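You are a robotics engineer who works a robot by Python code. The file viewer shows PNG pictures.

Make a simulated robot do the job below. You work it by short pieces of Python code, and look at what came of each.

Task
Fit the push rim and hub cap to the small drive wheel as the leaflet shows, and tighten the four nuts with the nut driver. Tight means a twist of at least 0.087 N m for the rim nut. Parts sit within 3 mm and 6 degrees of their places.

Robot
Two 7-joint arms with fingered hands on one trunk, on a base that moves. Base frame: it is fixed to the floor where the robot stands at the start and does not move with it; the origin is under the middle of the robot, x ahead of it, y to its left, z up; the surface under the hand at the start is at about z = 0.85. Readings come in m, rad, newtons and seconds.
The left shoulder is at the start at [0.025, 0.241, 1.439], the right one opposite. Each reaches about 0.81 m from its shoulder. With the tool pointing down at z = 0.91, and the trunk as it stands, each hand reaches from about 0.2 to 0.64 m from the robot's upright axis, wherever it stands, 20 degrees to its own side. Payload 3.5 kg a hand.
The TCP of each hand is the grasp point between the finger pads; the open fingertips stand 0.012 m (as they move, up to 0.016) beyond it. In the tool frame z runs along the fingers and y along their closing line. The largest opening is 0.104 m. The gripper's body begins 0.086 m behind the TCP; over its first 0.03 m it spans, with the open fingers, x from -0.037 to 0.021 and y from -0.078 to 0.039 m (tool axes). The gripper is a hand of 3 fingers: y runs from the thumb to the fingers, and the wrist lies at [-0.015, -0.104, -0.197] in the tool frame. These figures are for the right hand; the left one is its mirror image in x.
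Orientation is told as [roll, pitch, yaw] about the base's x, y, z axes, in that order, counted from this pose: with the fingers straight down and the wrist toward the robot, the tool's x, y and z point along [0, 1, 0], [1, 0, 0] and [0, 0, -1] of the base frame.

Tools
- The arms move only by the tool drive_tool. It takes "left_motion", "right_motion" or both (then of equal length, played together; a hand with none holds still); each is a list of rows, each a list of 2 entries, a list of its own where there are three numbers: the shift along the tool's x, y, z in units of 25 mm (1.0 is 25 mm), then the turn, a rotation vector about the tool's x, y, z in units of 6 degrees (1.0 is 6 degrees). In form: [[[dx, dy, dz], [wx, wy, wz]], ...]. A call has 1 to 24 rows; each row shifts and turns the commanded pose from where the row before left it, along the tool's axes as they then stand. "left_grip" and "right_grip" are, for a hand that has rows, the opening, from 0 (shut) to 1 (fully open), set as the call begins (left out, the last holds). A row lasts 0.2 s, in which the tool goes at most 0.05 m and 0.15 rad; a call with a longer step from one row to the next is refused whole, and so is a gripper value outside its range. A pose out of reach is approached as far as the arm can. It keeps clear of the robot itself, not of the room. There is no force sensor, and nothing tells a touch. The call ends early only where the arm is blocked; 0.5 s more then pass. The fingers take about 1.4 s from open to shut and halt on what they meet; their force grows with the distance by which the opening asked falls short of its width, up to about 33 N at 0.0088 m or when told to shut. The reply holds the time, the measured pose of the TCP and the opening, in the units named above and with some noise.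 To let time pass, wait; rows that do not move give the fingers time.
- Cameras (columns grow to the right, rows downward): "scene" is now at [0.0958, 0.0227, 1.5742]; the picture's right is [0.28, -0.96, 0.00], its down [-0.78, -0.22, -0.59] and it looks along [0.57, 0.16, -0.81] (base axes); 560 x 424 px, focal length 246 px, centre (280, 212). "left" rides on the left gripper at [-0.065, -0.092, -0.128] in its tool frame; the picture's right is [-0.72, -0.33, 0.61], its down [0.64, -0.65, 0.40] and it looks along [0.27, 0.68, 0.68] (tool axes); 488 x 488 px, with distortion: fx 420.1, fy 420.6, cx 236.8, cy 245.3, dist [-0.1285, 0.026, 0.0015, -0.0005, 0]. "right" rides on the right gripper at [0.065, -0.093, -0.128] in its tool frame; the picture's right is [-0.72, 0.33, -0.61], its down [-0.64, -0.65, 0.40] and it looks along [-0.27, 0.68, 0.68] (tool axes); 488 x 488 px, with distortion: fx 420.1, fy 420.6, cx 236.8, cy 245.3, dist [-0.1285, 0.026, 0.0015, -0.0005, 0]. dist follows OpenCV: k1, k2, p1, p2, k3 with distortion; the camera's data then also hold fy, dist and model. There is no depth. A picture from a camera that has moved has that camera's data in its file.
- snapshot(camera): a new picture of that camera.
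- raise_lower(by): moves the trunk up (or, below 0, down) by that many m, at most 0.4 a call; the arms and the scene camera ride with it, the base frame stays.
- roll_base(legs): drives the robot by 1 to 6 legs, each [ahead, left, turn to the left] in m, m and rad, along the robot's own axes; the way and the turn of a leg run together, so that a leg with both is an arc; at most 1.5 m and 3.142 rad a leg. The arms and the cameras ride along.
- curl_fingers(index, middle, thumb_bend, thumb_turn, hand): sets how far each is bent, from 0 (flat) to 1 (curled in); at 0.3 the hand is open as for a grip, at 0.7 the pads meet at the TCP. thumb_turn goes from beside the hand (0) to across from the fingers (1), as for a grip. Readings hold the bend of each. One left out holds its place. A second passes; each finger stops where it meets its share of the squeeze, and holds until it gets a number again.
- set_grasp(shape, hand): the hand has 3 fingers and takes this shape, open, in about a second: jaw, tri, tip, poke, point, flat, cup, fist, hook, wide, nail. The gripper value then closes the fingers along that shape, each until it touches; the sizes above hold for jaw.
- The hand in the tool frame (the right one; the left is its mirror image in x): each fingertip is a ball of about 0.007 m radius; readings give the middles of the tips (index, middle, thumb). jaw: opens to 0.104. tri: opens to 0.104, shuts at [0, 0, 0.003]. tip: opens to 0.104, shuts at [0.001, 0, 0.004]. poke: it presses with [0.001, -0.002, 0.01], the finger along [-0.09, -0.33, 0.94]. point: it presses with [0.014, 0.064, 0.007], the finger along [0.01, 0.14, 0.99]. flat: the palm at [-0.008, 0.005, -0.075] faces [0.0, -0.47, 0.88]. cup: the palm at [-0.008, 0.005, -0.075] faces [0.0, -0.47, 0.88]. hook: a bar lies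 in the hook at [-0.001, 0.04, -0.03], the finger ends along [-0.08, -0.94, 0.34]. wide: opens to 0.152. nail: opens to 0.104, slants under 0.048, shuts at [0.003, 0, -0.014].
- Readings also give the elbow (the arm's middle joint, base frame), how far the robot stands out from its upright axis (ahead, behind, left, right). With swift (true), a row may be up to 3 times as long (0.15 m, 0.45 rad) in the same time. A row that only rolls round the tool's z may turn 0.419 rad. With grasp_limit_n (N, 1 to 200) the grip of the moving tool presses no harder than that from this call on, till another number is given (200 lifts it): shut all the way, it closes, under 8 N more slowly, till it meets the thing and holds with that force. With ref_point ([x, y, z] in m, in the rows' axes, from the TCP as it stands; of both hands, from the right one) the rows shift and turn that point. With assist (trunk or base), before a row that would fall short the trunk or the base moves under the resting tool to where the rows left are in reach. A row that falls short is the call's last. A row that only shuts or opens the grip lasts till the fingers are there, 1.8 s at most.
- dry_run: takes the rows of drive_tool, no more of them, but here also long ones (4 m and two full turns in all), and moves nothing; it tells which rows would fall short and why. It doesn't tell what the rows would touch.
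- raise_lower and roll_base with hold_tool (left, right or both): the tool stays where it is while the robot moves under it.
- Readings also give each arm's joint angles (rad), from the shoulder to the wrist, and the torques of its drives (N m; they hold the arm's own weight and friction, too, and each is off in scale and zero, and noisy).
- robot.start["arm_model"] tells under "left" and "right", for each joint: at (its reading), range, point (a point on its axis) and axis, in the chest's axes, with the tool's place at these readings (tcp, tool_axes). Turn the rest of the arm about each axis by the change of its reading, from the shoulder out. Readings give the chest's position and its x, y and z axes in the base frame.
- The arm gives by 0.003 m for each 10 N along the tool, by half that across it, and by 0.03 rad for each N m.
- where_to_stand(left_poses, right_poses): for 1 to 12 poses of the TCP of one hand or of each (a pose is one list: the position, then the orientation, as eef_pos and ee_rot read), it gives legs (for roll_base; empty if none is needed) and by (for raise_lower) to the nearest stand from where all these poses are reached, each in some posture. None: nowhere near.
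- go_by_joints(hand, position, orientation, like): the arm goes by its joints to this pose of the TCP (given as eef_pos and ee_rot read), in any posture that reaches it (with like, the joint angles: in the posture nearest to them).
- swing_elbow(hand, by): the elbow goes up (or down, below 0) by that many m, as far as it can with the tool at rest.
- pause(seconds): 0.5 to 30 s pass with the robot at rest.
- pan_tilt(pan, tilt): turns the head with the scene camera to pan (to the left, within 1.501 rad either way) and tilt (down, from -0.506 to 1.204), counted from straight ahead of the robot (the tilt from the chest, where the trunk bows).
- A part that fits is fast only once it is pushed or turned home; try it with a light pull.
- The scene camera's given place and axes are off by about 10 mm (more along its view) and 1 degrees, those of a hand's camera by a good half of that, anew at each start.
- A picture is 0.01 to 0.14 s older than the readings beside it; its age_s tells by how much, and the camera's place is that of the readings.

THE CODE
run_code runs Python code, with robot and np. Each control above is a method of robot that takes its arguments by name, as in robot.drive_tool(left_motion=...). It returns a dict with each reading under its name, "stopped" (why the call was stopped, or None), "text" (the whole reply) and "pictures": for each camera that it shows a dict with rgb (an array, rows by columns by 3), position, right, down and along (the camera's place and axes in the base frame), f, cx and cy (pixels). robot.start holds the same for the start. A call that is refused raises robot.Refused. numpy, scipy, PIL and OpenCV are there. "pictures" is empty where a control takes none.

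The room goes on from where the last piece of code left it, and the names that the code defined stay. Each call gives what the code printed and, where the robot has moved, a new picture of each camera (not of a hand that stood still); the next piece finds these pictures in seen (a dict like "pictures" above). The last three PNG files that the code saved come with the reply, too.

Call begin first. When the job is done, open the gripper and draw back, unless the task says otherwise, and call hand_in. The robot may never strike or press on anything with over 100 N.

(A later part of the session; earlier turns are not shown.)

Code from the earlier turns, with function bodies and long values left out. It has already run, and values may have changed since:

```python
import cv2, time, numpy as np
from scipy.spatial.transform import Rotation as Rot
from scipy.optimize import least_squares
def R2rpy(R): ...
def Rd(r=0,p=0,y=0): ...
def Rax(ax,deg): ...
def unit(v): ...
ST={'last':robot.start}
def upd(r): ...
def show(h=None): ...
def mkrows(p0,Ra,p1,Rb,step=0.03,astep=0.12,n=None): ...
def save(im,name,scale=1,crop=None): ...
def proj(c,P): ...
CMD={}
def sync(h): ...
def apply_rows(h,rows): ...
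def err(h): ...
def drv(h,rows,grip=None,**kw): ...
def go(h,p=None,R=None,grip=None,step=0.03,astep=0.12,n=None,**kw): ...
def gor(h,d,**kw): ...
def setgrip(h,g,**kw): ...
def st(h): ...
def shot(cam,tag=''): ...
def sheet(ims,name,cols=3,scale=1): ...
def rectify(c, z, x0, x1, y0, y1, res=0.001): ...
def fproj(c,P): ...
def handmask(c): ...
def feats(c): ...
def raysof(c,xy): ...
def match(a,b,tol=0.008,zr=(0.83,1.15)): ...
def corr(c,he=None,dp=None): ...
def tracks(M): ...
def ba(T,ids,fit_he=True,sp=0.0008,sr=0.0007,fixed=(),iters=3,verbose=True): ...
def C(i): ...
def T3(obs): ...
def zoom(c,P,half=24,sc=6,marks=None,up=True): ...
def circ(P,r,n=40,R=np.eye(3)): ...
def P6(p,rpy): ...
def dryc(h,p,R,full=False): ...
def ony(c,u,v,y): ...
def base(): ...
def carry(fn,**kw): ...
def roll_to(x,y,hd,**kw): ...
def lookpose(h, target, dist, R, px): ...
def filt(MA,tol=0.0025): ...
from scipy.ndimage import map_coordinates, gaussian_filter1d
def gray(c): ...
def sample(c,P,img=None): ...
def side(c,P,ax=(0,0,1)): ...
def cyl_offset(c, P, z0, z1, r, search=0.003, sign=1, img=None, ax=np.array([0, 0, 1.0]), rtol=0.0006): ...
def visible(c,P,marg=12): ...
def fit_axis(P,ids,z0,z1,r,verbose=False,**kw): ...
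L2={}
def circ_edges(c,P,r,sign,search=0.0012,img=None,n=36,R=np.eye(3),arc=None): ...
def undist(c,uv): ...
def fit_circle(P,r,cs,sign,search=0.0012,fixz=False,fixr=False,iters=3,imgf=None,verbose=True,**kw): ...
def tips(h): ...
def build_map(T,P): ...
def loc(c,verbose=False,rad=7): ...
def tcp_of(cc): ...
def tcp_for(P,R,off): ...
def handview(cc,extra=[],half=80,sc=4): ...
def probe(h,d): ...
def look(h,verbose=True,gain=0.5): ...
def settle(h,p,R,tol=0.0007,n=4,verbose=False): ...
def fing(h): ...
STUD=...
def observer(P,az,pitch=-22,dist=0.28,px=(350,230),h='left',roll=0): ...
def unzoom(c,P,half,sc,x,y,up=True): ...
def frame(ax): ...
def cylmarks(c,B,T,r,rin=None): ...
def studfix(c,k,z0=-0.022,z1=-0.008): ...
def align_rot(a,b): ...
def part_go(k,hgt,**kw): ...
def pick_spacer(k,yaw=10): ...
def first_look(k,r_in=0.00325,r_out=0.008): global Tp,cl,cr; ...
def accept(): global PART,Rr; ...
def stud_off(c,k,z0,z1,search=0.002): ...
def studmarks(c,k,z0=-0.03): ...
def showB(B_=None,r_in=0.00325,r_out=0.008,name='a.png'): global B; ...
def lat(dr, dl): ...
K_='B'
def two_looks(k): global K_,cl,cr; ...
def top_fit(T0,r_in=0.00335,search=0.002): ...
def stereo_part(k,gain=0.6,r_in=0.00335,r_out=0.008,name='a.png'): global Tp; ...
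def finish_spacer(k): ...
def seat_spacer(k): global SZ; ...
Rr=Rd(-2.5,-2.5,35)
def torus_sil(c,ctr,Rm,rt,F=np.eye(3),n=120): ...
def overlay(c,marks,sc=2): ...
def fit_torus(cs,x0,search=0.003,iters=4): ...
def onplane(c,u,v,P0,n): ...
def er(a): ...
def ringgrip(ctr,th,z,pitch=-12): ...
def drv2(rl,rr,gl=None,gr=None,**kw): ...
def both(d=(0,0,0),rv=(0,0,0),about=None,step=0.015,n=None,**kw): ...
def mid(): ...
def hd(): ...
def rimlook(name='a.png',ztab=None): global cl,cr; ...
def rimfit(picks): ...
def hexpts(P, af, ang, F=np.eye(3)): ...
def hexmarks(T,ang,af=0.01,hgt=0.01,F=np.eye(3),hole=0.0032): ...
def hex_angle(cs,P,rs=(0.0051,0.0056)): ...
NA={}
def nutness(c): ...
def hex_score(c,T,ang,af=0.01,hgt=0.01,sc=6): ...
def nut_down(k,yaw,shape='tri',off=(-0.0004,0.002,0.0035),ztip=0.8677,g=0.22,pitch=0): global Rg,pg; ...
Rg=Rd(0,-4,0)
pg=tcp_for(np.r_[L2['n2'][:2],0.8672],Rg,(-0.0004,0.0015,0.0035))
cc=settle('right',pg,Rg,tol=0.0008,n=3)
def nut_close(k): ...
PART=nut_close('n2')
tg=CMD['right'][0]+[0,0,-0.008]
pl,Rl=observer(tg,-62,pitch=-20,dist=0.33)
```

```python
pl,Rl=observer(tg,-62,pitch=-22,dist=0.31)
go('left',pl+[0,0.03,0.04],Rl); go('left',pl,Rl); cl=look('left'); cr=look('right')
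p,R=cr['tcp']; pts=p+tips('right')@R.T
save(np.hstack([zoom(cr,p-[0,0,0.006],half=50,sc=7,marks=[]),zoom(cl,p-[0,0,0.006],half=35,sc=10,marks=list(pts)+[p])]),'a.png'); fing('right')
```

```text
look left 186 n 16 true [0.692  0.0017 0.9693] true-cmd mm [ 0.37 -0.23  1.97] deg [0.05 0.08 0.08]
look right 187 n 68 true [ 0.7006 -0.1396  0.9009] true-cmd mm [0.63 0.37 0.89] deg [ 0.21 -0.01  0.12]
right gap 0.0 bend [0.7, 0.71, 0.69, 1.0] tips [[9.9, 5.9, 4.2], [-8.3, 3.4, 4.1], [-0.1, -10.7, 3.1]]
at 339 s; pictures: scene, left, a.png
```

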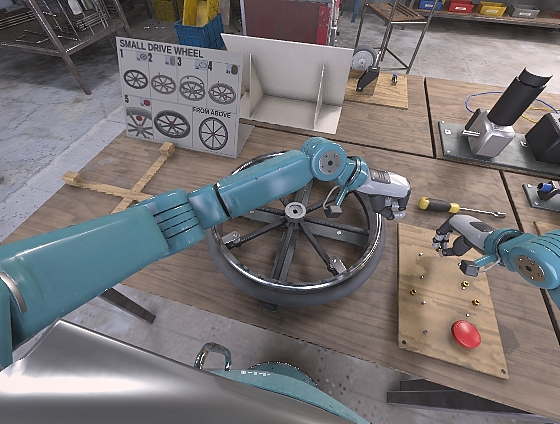

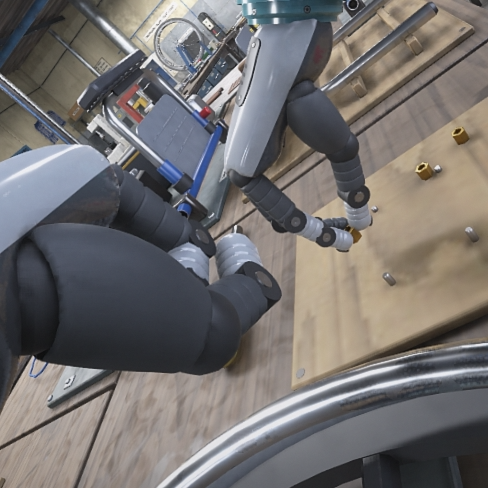

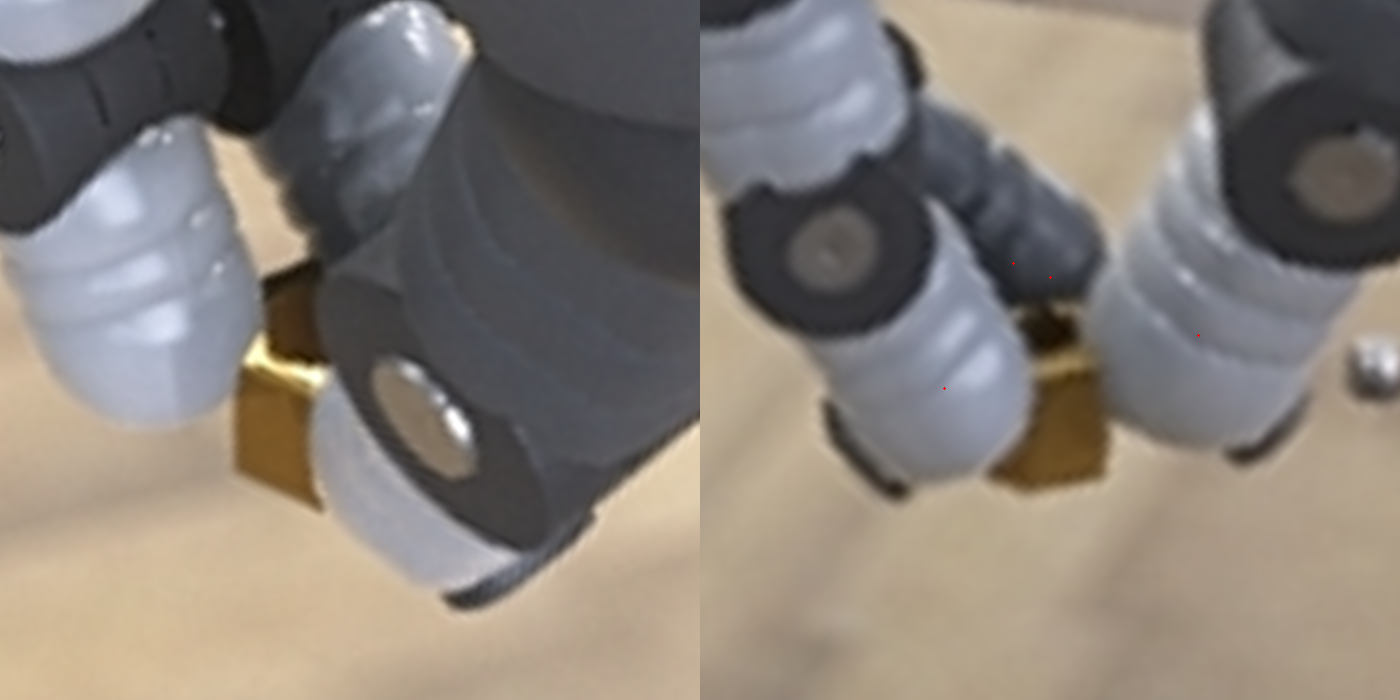

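```python
def nutF(x): return Rot.from_rotvec([x[3],x[4],0]).as_matrix()
def nutfit(picks,x0,tilt_sd=0.05):
    # picks: (cam, corner heading deg at the start angle, top?, px, py) in the zooms; x=[T xyz, rx, ry, ang]
    x0=np.array(x0,float)
    def f(x):
        F=nutF(x); out=[]
        for h,a,top,px,py in picks:
            c=cr if h=='r' else cl
            if a is None: P=x[:3]
            else: P=x[:3]+F@(er(a+np.degrees(x[5]-x0[5]))*0.00577+[0,0,0 if top else -0.01])
            q=ZA[h]@np.r_[proj(c,P)[0],1]; out+=list((q-[px,py])/[4,7])
        return np.r_[out,(x[3:5]-x0[3:5])/tilt_sd,(x[5]-x0[5])/0.5]
    s=least_squares(f,x0,x_scale=[.001]*3+[.05]*3); x=s.x; sd=np.sqrt(np.diag(np.linalg.inv(s.jac.T@s.jac)))
    print('T',x[:3],'tilt',np.degrees(x[3:5]).round(1),'+-',np.degrees(sd[3:5]).round(1),'ang',np.degrees(x[5]).round(1),'res',s.fun.round(1)); return x
ZA={}
def nutshow(x,ctr=None,name='a.png',extra=lambda c:[],marks=True):
    ctr=x[:3]-[0,0,0.005] if ctr is None else ctr
    m=hexmarks(x[:3],np.degrees(x[5]),F=nutF(x)) if marks else []
    a=zoom(cr,ctr,half=35,sc=10,marks=m+extra(cr)); ZA['r']=cr['_A'].copy(); b=zoom(cl,ctr,half=25,sc=14,marks=m+extra(cl)); ZA['l']=cl['_A'].copy(); ZA['l'][0,2]+=700
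    save(np.hstack([a,b]),name)
ZA['r']=cr['_A'].copy(); ZA['l']=cl['_A'].copy(); ZA['l'][0,2]+=700
xn=nutfit([('r',110,1,243,362),('r',110,0,236,468),('r',170,0,324,512),('r',50,1,262,280),('l',110,0,1030,490),('l',170,0,1105,478),('l',170,1,1100,368),('l',None,1,1048,330)],np.r_[p-[0,0,0.0045],0,0,np.radians(20)])
print('in tool',R.T@(xn[:3]-p)); nutshow(xn)
```

```text
T [ 0.7003 -0.1387  0.8972] tilt [1.3 1.4] +- [1.5 1.5] ang 9.8 res [ 0.  -0.8  2.1  0.  -1.1  0.5 -1.   0.8 -1.2  0.2  0.   0.6  1.1 -1.2 -0.1 -0.   0.4  0.5 -0.4]
in tool [ 0.001  -0.0002  0.0037]
at 339 s; pictures: a.png
```

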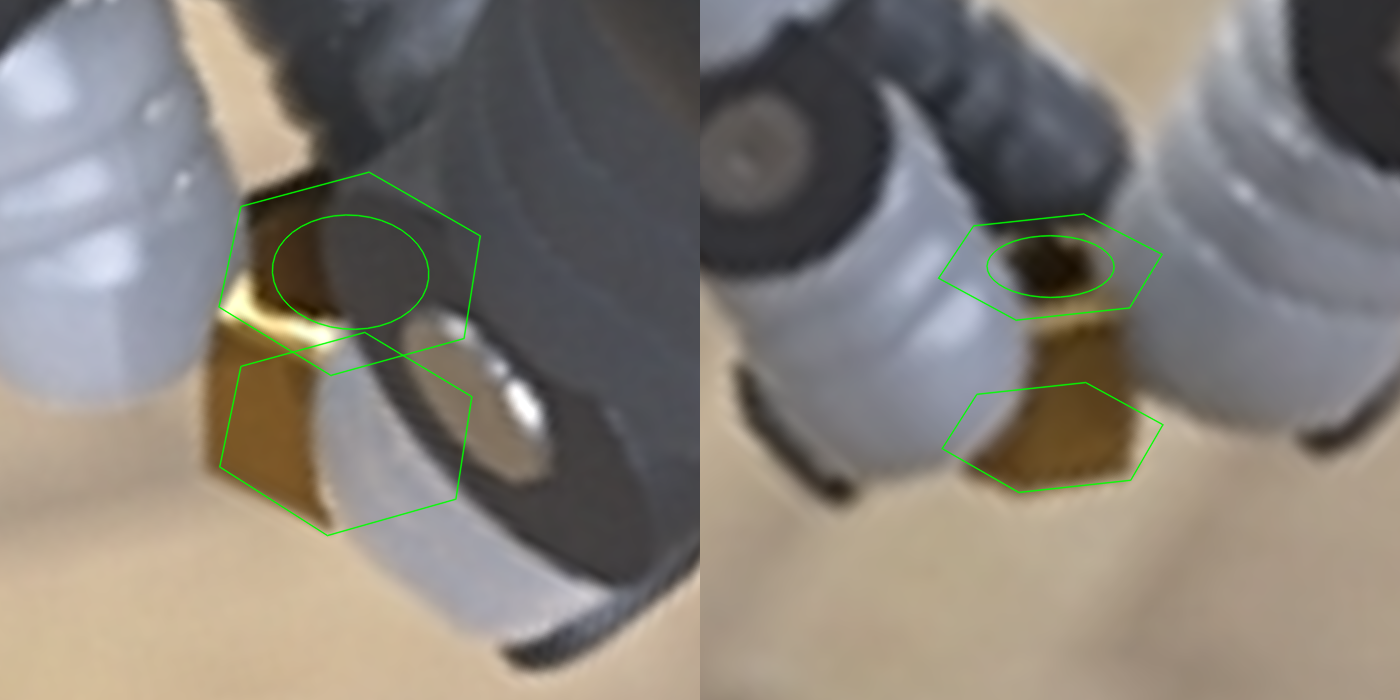

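```python
x0=xn.copy(); x0[3:]=[0,0,np.radians(20)]
xn=nutfit([('r',110,1,218,325),('r',110,0,206,466),('r',170,0,332,531),('r',50,1,243,195),('l',110,0,1022,499),('l',170,0,1137,478),('l',170,1,1133,318),('l',110,1,1024,337)],x0)
print('in tool',R.T@(xn[:3]-p)); nutshow(xn)
```

```text
T [ 0.7    -0.1385  0.8972] tilt [ 1.4 -0.3] +- [1.2 1.1] ang 10.9 res [ 0.1 -1.3  2.8  0.6 -1.4  1.2 -1.3  2.4 -0.5 -0.7 -1.3  0.8  0.8 -0.8 -0.2 -2.   0.5 -0.1 -0.3]
in tool [ 0.0012 -0.0005  0.0037]
at 339 s; pictures: a.png
```

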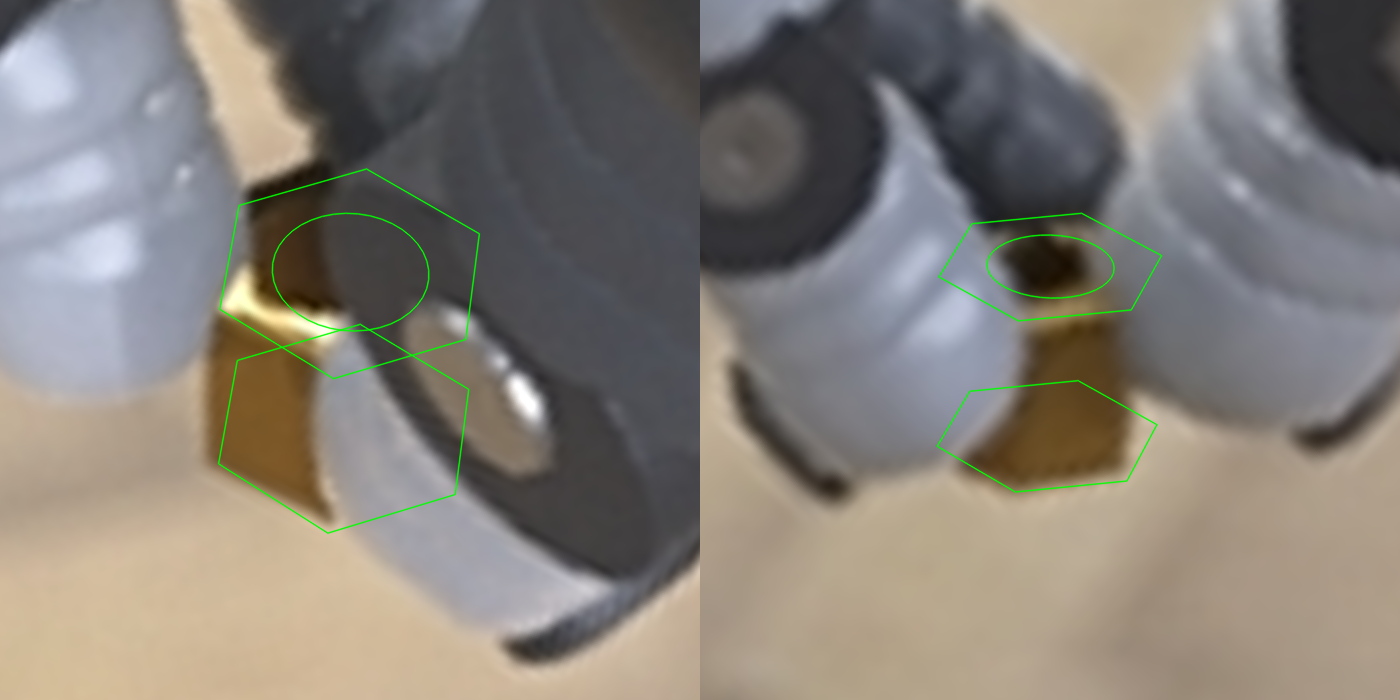

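```python
def nutfit(picks,x0,tilt_sd=0.04,ang_sd=0.1):
    x0=np.r_[np.array(x0,float)[:6],0]
    def f(x):
        F=nutF(x); out=[]
        for h,a,top,px,py in picks:
            c=cr if h=='r' else cl
            P=x[:3]+(F@(er(a+np.degrees(x[5]-x0[5]))*0.00577+[0,0,0 if top else -0.01]) if a is not None else 0)
            q=ZA[h]@np.r_[proj(c,P+[0,0,x[6] if h=='l' else 0])[0],1]; out+=[(q[0]-px)/4]+([(q[1]-py)/7] if py is not None else [])
        return np.r_[out,(x[3:5]-x0[3:5])/tilt_sd,(x[5]-x0[5])/ang_sd,x[6]/0.002]
    s=least_squares(f,x0,x_scale=[.001]*3+[.05]*3+[.001]); x=s.x; sd=np.sqrt(np.diag(np.linalg.inv(s.jac.T@s.jac)))
    print('T',x[:3],'tilt',np.degrees(x[3:5]).round(1),'+-',np.degrees(sd[3:5]).round(1),'ang',np.degrees(x[5]).round(1),'dz',round(x[6]*1e3,2),'res',s.fun.round(1))
    cl['position']=cl['position']-[0,0,x[6]]
    return x[:6]
x0=xn.copy(); x0[3:]=[0,0,np.radians(20)]
xn=nutfit([('r',110,1,219,318),('r',110,0,206,460),('r',170,0,332,526),('l',110,0,1018,494),('l',170,0,1118,474),('l',230,0,1132,None)],x0)
print('in tool',R.T@(xn[:3]-p)); nutshow(xn)
```

```text
T [ 0.7004 -0.1381  0.8974] tilt [ 2.8 -1.7] +- [1.1 1.8] ang 20.8 dz -0.0 res [-0.5 -0.4  0.8  0.9 -0.2 -0.5 -0.5 -0.2  0.7  0.2 -0.1  1.2 -0.8  0.1 -0. ]
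in tool [0.0015 0.0001 0.0036]
at 339 s; pictures: a.png
```

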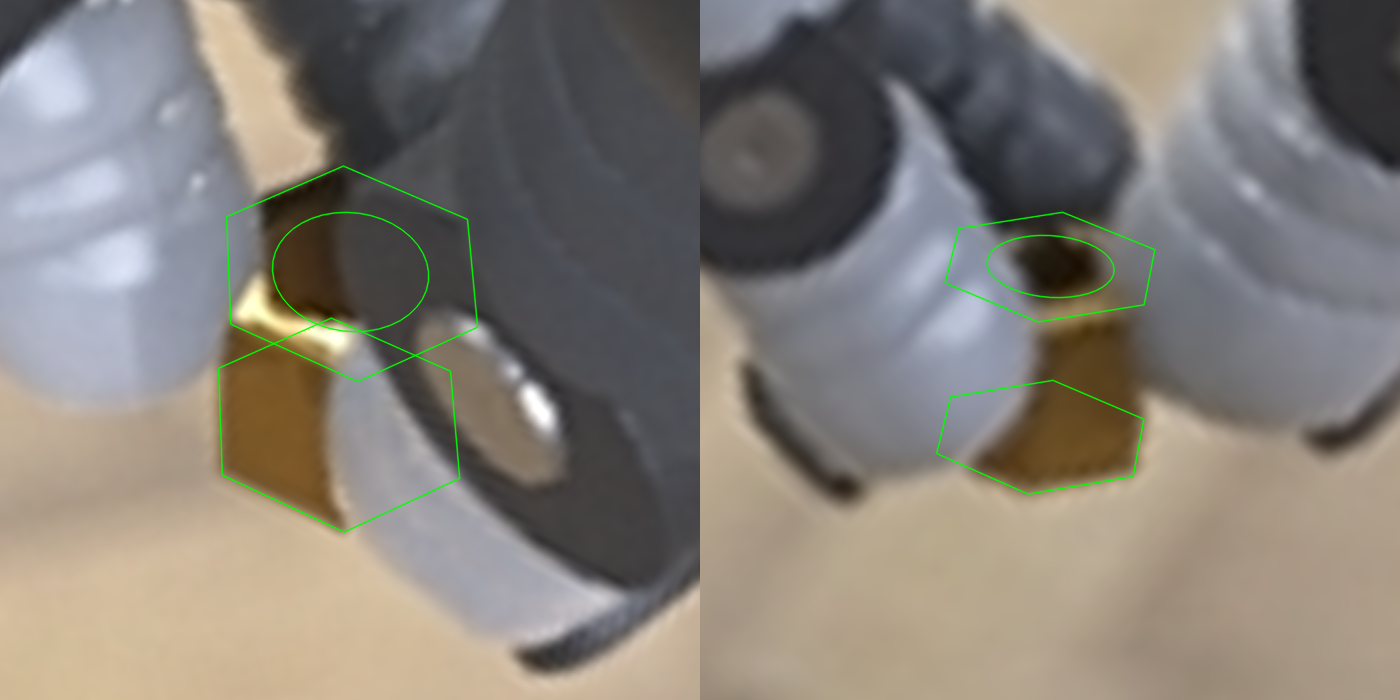

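```python
def nut_accept(x):
    global PART,Rr
    p,R=tcp_of(cr); F=nutF(x)
    PART=dict(T=R.T@(x[:3]-p),B=R.T@(x[:3]-0.01*F[:,2]-p),X=R.T@F@er(np.degrees(x[5]))); Rr=align_rot(F[:,2],[0,0,1])@R
    print({k:(v*1e3).round(1) for k,v in PART.items()},np.degrees(R2rpy(Rr)).round(1))
def nut_pred(c):
    p,R=tcp_of(c); ax=unit(R@(PART['T']-PART['B'])); rv=Rot.from_matrix(align_rot([0,0,1],ax)).as_rotvec(); X=R@PART['X']
    return np.r_[p+R@PART['T'],rv[:2],np.arctan2(X[1],X[0])]
SANG={'C':52.45,'D':142.45,'A':232.45,'B':322.45}
def tabmarks(k,z=0.9237):
    t=np.radians(SANG[k]+np.linspace(90,270,20)); c_=np.r_[STUD[k][:2],z]; arc=c_+0.011*np.c_[np.cos(t),np.sin(t),0*t]; e=er(SANG[k])*0.025
    return [np.vstack([arc[0]+e,arc,arc[-1]+e])]
def nut_look(k,name='a.png',sfix=False):
    global cr,cl,K_,xn
    K_=k; cr=look('right',False,gain=0.4); cl=look('left',False,gain=0)
    xn=nut_pred(cr); print('pred bottom-stud',((xn[:3]-0.01*nutF(xn)[:,2]-STUD[k])*1e3).round(2),'n',cr['nloc'],cl['nloc'])
    nut_redraw(name)
def nut_redraw(name='a.png'):
    nutshow(xn,ctr=STUD[K_]+[0,0,0.004],name=name,extra=lambda c:studmarks(c,K_,-0.0073)+tabmarks(K_)+[circ(STUD[K_],0.002)])
nut_accept(xn)
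pl,Rl=observer(STUD['A']+[0,0,0.005],-70,dist=0.28)
gor('left',[0,0.03,0.04]); go('left',pl,Rl)
go('right',[0.70,-0.14,0.98],Rr,step=0.015); go('right',STUD['A']+[0,0,0.05],Rr,step=0.02); look('right',gain=0.7)
part_go('A',0.010); nut_look('A')
```

```text
{'T': array([1.5, 0.1, 3.6]), 'B': array([ 1.9, -0.2, 13.5]), 'X': array([ 11.7, 999.6,  25.5])} [-1.9 -1.5 20.2]
look right 188 n 10 true [0.5597 0.0822 0.9831] true-cmd mm [1.41 1.23 2.12] deg [ 0.15 -0.09 -0.03]
pred bottom-stud [-0.79 -1.41 11.59] n 4 20
at 349 s; pictures: scene, right, left, a.png
```

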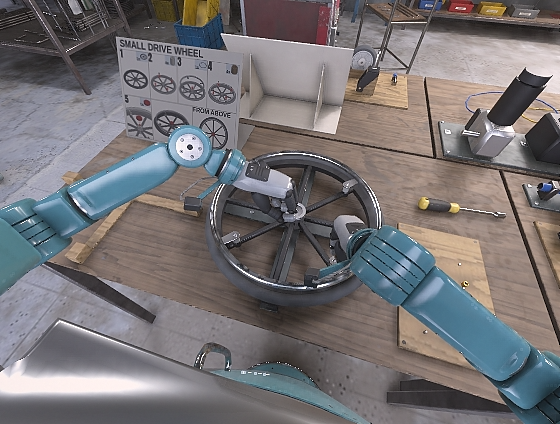

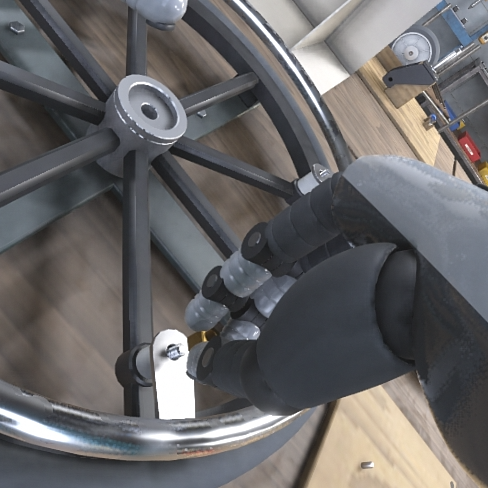

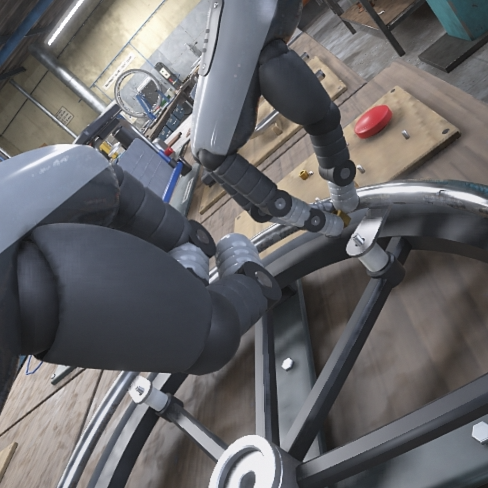

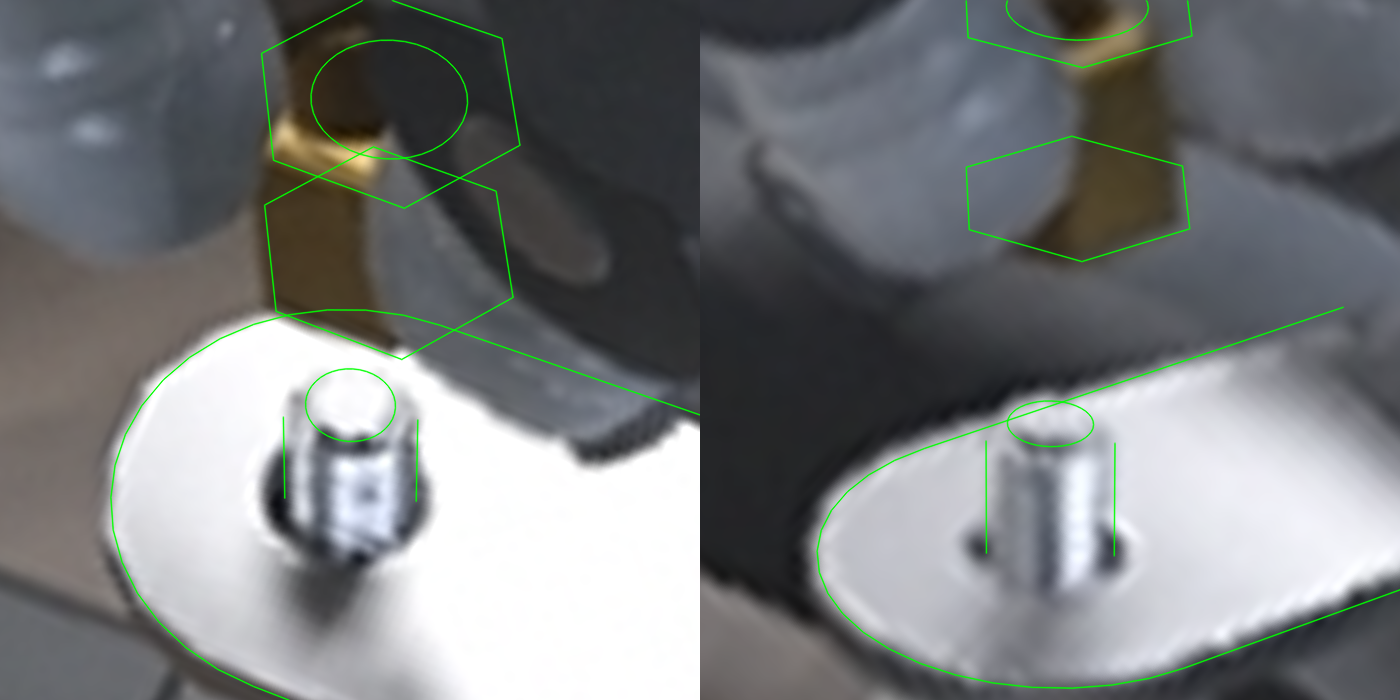

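```python
def latz(dr,dl,P=None):
    P=xn[:3] if P is None else P; A=[];b=[]
    for c,d,sc in((cr,dr,10),(cl,dl,14)):
        n=side(c,P); k=np.linalg.norm(np.diff(proj(c,[P,P+n*0.001]),axis=0))*sc/0.001; A.append(n[:2]); b.append(d/k)
    return np.r_[np.linalg.solve(A,b),0]
def nudge(dr,dl,g=1.0):
    d=latz(dr,dl)*g; R=tcp_of(cr)[1]; print('nudge mm',(d*1e3).round(2))
    for k in 'TB': PART[k]=PART[k]+R.T@d
nudge(-9,-10); part_go('A',0.002); nut_look('A')
```

```text
nudge mm [0.38 0.27 0.  ]
pred bottom-stud [ 0.39 -1.72  2.89] n 3 14
at 349 s; pictures: scene, right, a.png
```

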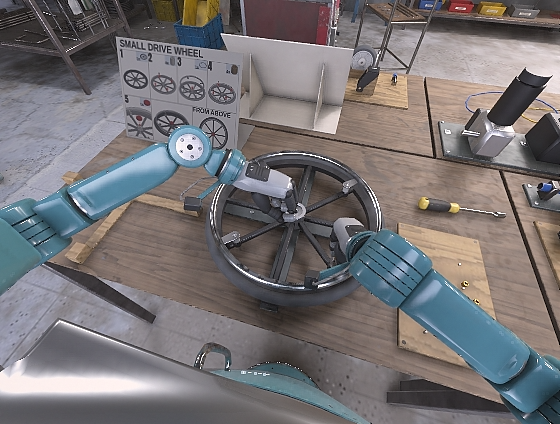

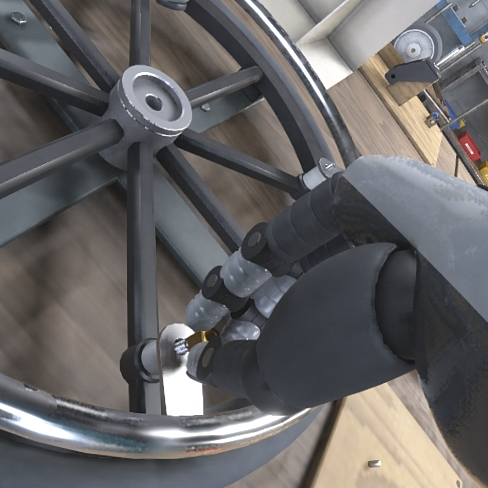

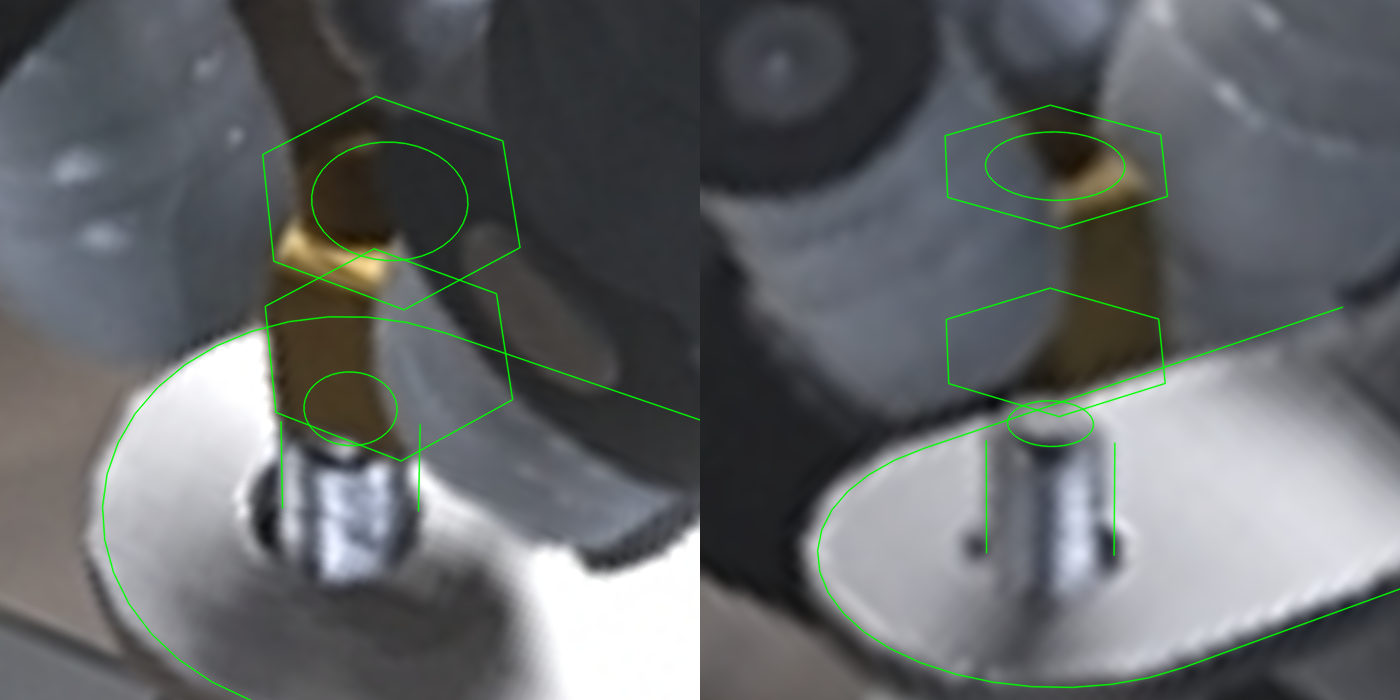

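```python
TOFF={k:np.zeros(3) for k in 'ABCD'}
def tab_fit(c,k,search=0.002,z=0.9237,rad=0.0111):
    # shift of the camera (sideways, up) that brings the model of the tab's round end onto its picture
    c0=np.r_[STUD[k][:2],z]+TOFF[k]; n=side(c,c0); v=unit(np.cross(n,c0-c['position']))
    angs=SANG[k]+np.linspace(90,270,37); E=np.array([er(a) for a in angs]); P=c0+rad*E
    for sg in(90,-90):
        for d in (0.003,0.006,0.009,0.012): P=np.vstack([P,c0+rad*er(SANG[k]+sg)+d*er(SANG[k])]); E=np.vstack([E,er(SANG[k]+sg)])
    img=np.log(gray(c)+10); g=np.arange(-search,search+1e-9,0.0001)
    S=g[:,None,None]*n+g[None,:,None]*v
    dl=0.00045
    Q=P[None,None]+S[:,:,None]
    uvi,_=fproj(c,(Q-dl*E).reshape(-1,3)); uvo,_=fproj(c,(Q+dl*E).reshape(-1,3))
    f=lambda uv:map_coordinates(img,[uv[:,1],uv[:,0]],order=1,mode='nearest')
    D=(f(uvi)-f(uvo)).reshape(Q.shape[:-1]); sc=np.sqrt(np.abs(D)).mean(-1)
    a,b=np.unravel_index(sc.argmax(),sc.shape); sh=g[a]*n+g[b]*v
    c['position']=c['position']-sh; c['tabsh']=(g[a]*1e3,g[b]*1e3,sc.max()); return sh
def nut_look(k,name='a.png',gain=0.6):
    global cr,cl,K_,xn
    K_=k; cr=look('right',False,gain=0); cl=look('left',False,gain=0)
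    tab_fit(cr,k); tab_fit(cl,k)
    p,R=tcp_of(cr); pc,Rc=CMD['right']; CMD['right']=(pc+gain*(p-pc),Rot.from_rotvec(0.4*Rot.from_matrix(R@Rc.T).as_rotvec()).as_matrix()@Rc)
    xn=nut_pred(cr); e=xn[:3]-0.01*nutF(xn)[:,2]-STUD[k]
    print('bottom-stud',(e*1e3).round(2),'tab shifts',np.round(cr['tabsh'],2),np.round(cl['tabsh'],2))
    nut_redraw(name); return e
def nut_align(k,hgt=0.002,n=4,tol=0.0005):
    for i in range(n):
        part_go(k,hgt); e=nut_look(k)
        if np.linalg.norm(e[:2])<tol: break
    return e
nut_look('A',gain=0.8); nut_align('A')
```

```text
bottom-stud [ 0.33 -2.19  2.97] tab shifts [-0.5   0.    0.57] [-0.5   0.1   0.81]
bottom-stud [ 0.69 -0.34  1.45] tab shifts [-1.1  -1.1   0.52] [-0.6  -0.1   0.64]
bottom-stud [-0.32  0.07  1.85] tab shifts [0.2  0.2  0.54] [-0.6   0.1   0.67]
at 351 s; pictures: scene, a.png
```

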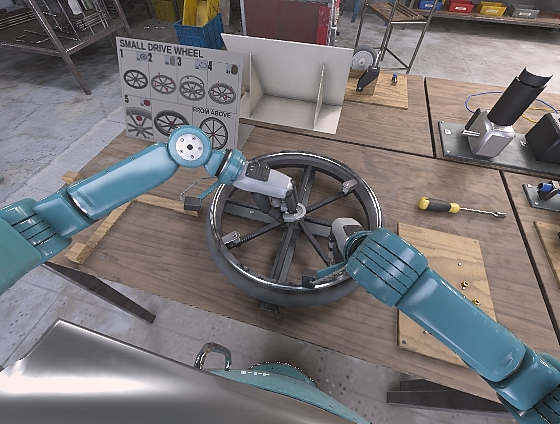

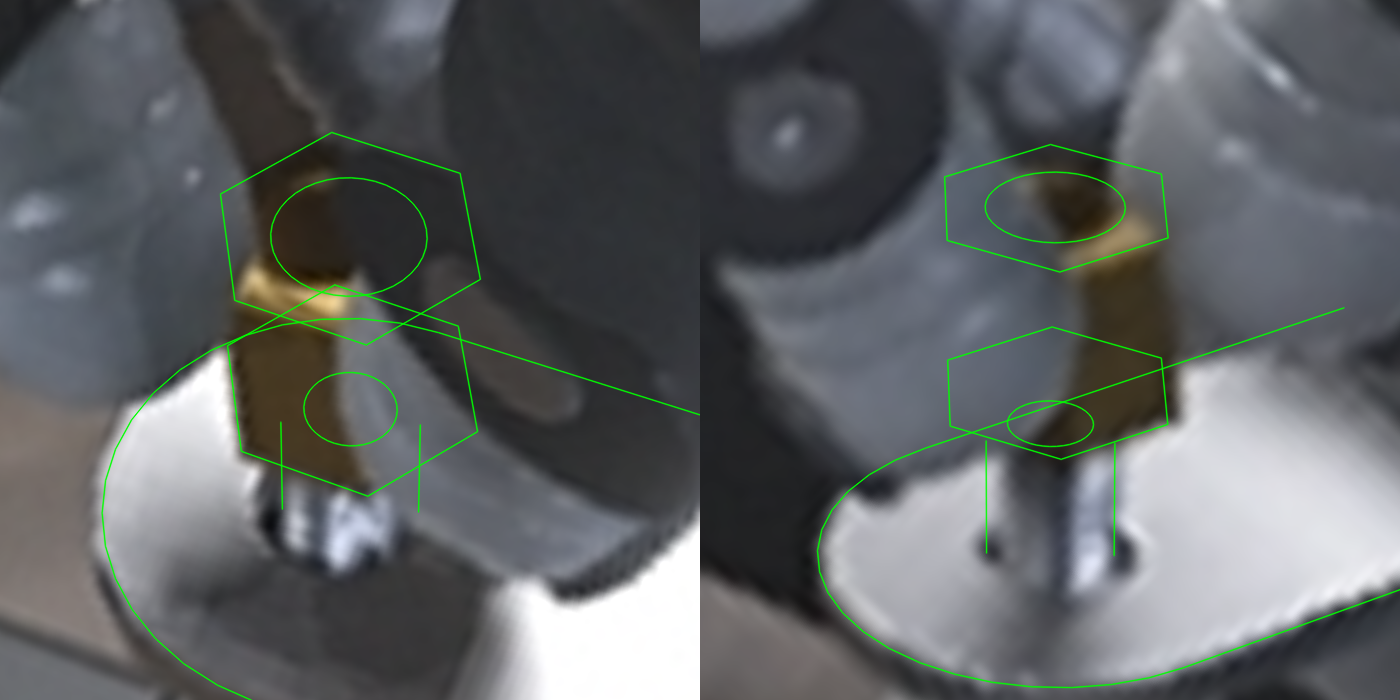

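```python
nudge(3,6); part_go('A',-0.002,n=3); e=nut_look('A',gain=0.0); fing('right'); print(ST['last']['right_joint torques'])
```

```text
nudge mm [-0.27 -0.05  0.  ]
bottom-stud [-0.47 -1.06 -1.2 ] tab shifts [ 0.7  -1.    0.47] [-0.3   0.    0.56]
right gap 0.0 bend [0.68, 0.71, 0.69, 1.0] tips [[10.6, 7.4, 5.1], [-9.0, 2.4, 4.0], [-1.9, -9.0, 2.9]]
[5.81, -3.11, 2.85, 4.17, 0.05, 0.81, 0.17]
at 352 s; pictures: scene, right, a.png
```

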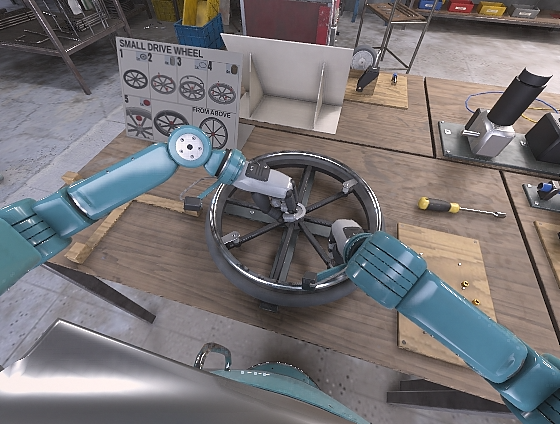

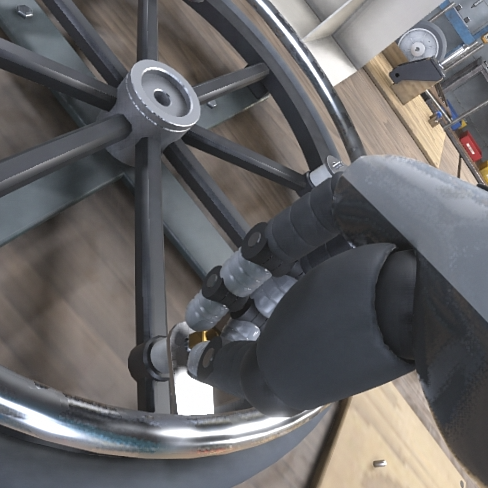

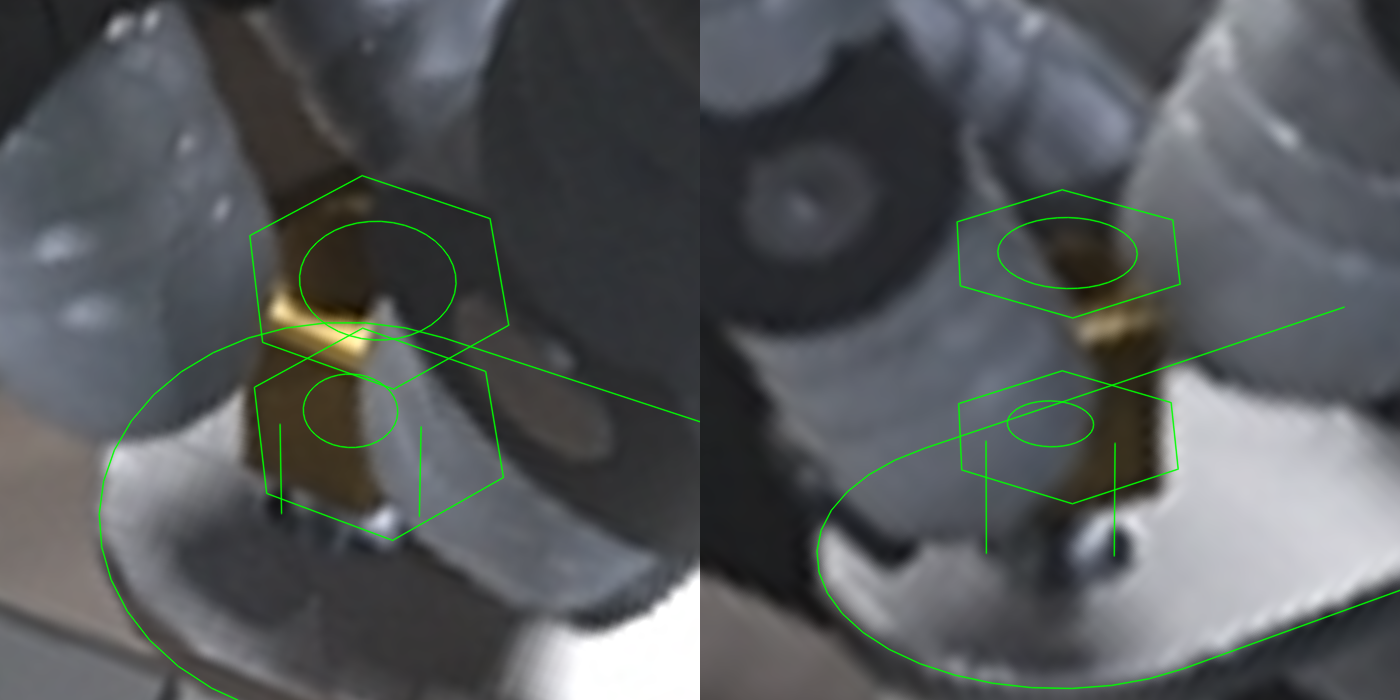

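```python
CL0=dict(cl)
def lview(k,c=None,marks=True,half=25,sc=14):
    c=c or shot('left'); cc=dict(CL0); cc['rgb']=c['rgb']; 
    for kk in ('g','nn'): cc.pop(kk,None)
    m=[circ(np.r_[STUD[k][:2],z],0.0055)[:] for z in (0.9237,)] if marks else []
    return zoom(cc,STUD[k]+[0,0,0.002],half=half,sc=sc,marks=m),cc
def turn(h,axis_pt,deg,dz=0.0,astep=0.14,**kw):
    n=int(np.ceil(abs(np.radians(deg))/astep)); p0,Ra=CMD[h]; pp,Rp=p0,Ra; rows=[]
    for i in range(1,n+1):
        Q=Rax([0,0,1],deg*i/n); p=axis_pt+Q@(p0-axis_pt)+[0,0,dz*i/n]; R=Q@Ra; rows+=mkrows(pp,Rp,p,R,n=1); pp,Rp=p,R
    return drv(h,rows,**kw)
def yaw(h='right'): return np.degrees(R2rpy(CMD[h][1]))[2]
ims=[lview('A',half=25,sc=9)[0]]
gor('right',[0,0,-0.0012]); ims.append(lview('A',half=25,sc=9)[0]); fing('right')
turn('right',STUD['A'],-30); ims.append(lview('A',half=25,sc=9)[0]); fing('right')
turn('right',STUD['A'],-30); ims.append(lview('A',half=25,sc=9)[0]); fing('right'); st('right')
sheet(ims,'a.png',4)
```

```text
right gap 0.0 bend [0.69, 0.71, 0.69, 1.0] tips [[9.5, 7.3, 4.2], [-9.0, 2.4, 4.0], [-1.0, -10.4, 2.6]]
right gap 0.0 bend [0.69, 0.71, 0.69, 1.0] tips [[10.3, 6.5, 3.5], [-8.9, 3.9, 4.2], [-1.1, -9.3, 2.8]]
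!! ["right hand out of reach, approached as far as the arm can: row 2 (row 2: the arm would meet the robot's body; short by 0.001 m and 0.087 rad)"] [-1.7963 -0.7517 -0.0037] [ 0.1334  0.2311 19.9444]
right gap 0.0 bend [0.69, 0.71, 0.69, 1.0] tips [[10.3, 6.5, 3.5], [-9.7, 3.3, 3.2], [-1.1, -9.3, 2.8]]
right cmd [0.5552 0.0792 0.9414] [ -1.9  -1.2 -19.8] err mm [0. 0. 0.] deg [0. 0. 0.] gap 0.0 t 354.3
at 354 s; pictures: scene, right, a.png
```

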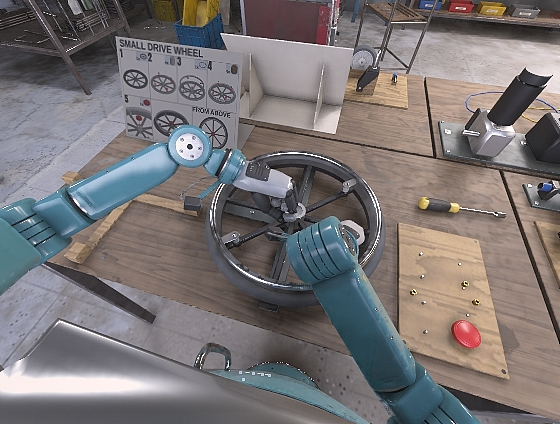

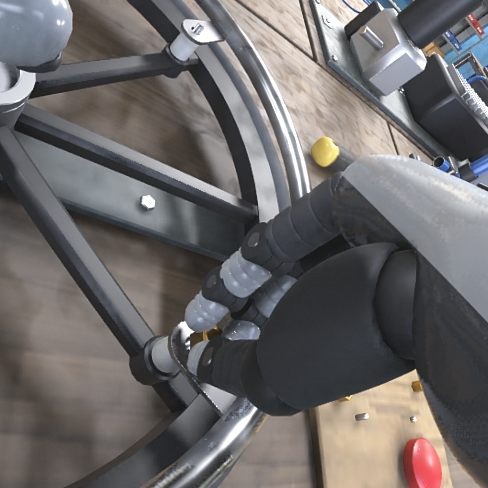

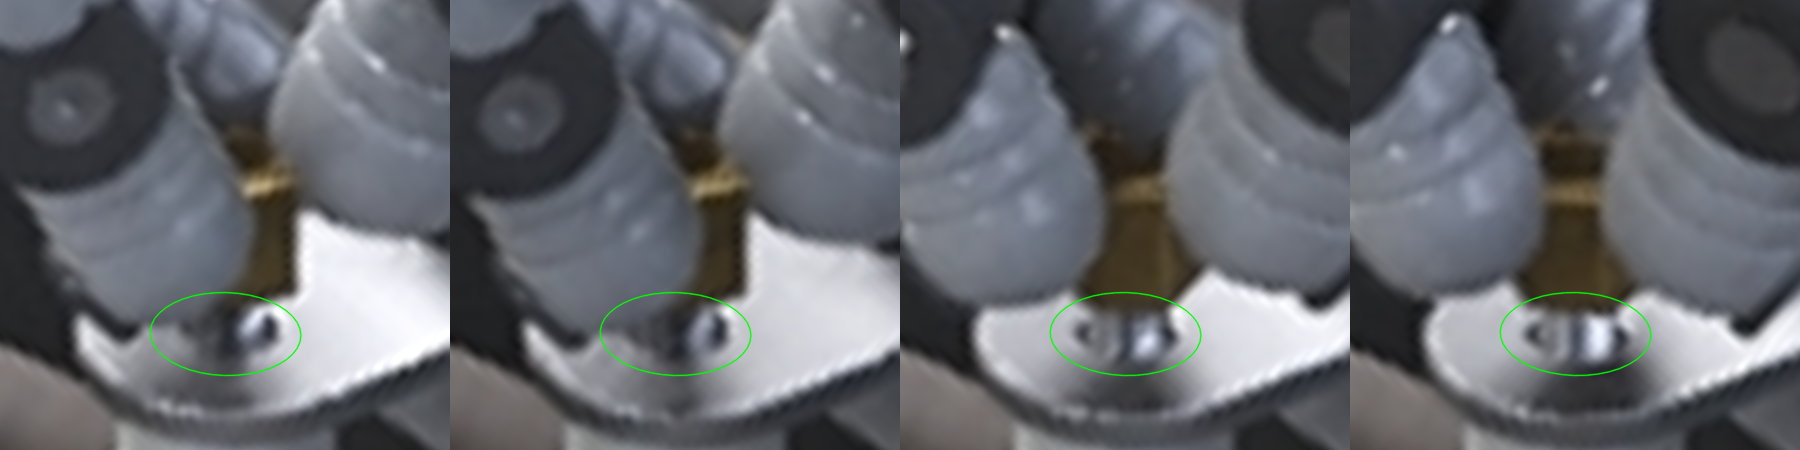

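```python
setgrip('right',0.2); gor('right',[0,0,0.03],step=0.015)
go('right',STUD['A']+[0,0,0.04],Rd(0,0,40))
def nut_meas(k,cs,ztop0=0.9385,ang0=None,verbose=True,dz=0.003):
    best=None; zs=np.arange(ztop0-dz,ztop0+dz,0.0002); angs=np.arange(-30,30,3.)
    S=np.zeros((len(zs),len(angs)))
    for c in cs:
        for i,z in enumerate(zs):
            for j,a in enumerate(angs): S[i,j]+=hex_score(c,np.r_[STUD[k][:2],z],a)*(np.linalg.norm(STUD[k]-c['position'])/0.25)
    i=S.mean(1).argmax(); ang=np.degrees(np.angle((S[max(i-2,0):i+3].sum(0)*np.exp(6j*np.radians(angs))).sum()))/6
    if verbose: print('nut',k,'top z',round(zs[i],4),'gap to tab mm',round((zs[i]-0.01-0.9237)*1e3,1),'angle',round(ang,1))
    return np.r_[STUD[k][:2],zs[i],0,0,np.radians(ang)]
def free_look(k,ztop0,name='a.png'):
    global cr,cl,K_,xn
    K_=k; cr=look('right',False,gain=0); cl=look('left',False,gain=0); tab_fit(cr,k); tab_fit(cl,k)
    p,R=tcp_of(cr); pc,Rc=CMD['right']; CMD['right']=(pc+0.6*(p-pc),Rot.from_rotvec(0.5*Rot.from_matrix(R@Rc.T).as_rotvec()).as_matrix()@Rc)
    nut_meas(k,[cr],ztop0); nut_meas(k,[cl],ztop0); xn=nut_meas(k,[cr,cl],ztop0); nut_redraw(name)
free_look('A',0.9385)
for y in (100,115,130): print(y,dryc('right',STUD['A']+[0,0,0.01],Rd(0,0,y)))
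```

```text
!! ["right hand out of reach, approached as far as the arm can: row 1 (row 1: the arm would meet the robot's body; short by 0.008 m and 0.0 rad)"] [  3.    0.8 -29.5] [-0.0388 -0.1078 -0.0573]
nut A top z 0.9397 gap to tab mm 6.0 angle -21.8
nut A top z 0.9393 gap to tab mm 5.6 angle -12.3
nut A top z 0.9395 gap to tab mm 5.8 angle -17.9
100 every row is in reach
115 every row is in reach
130 every row is in reach
at 358 s; pictures: scene, right, a.png
```

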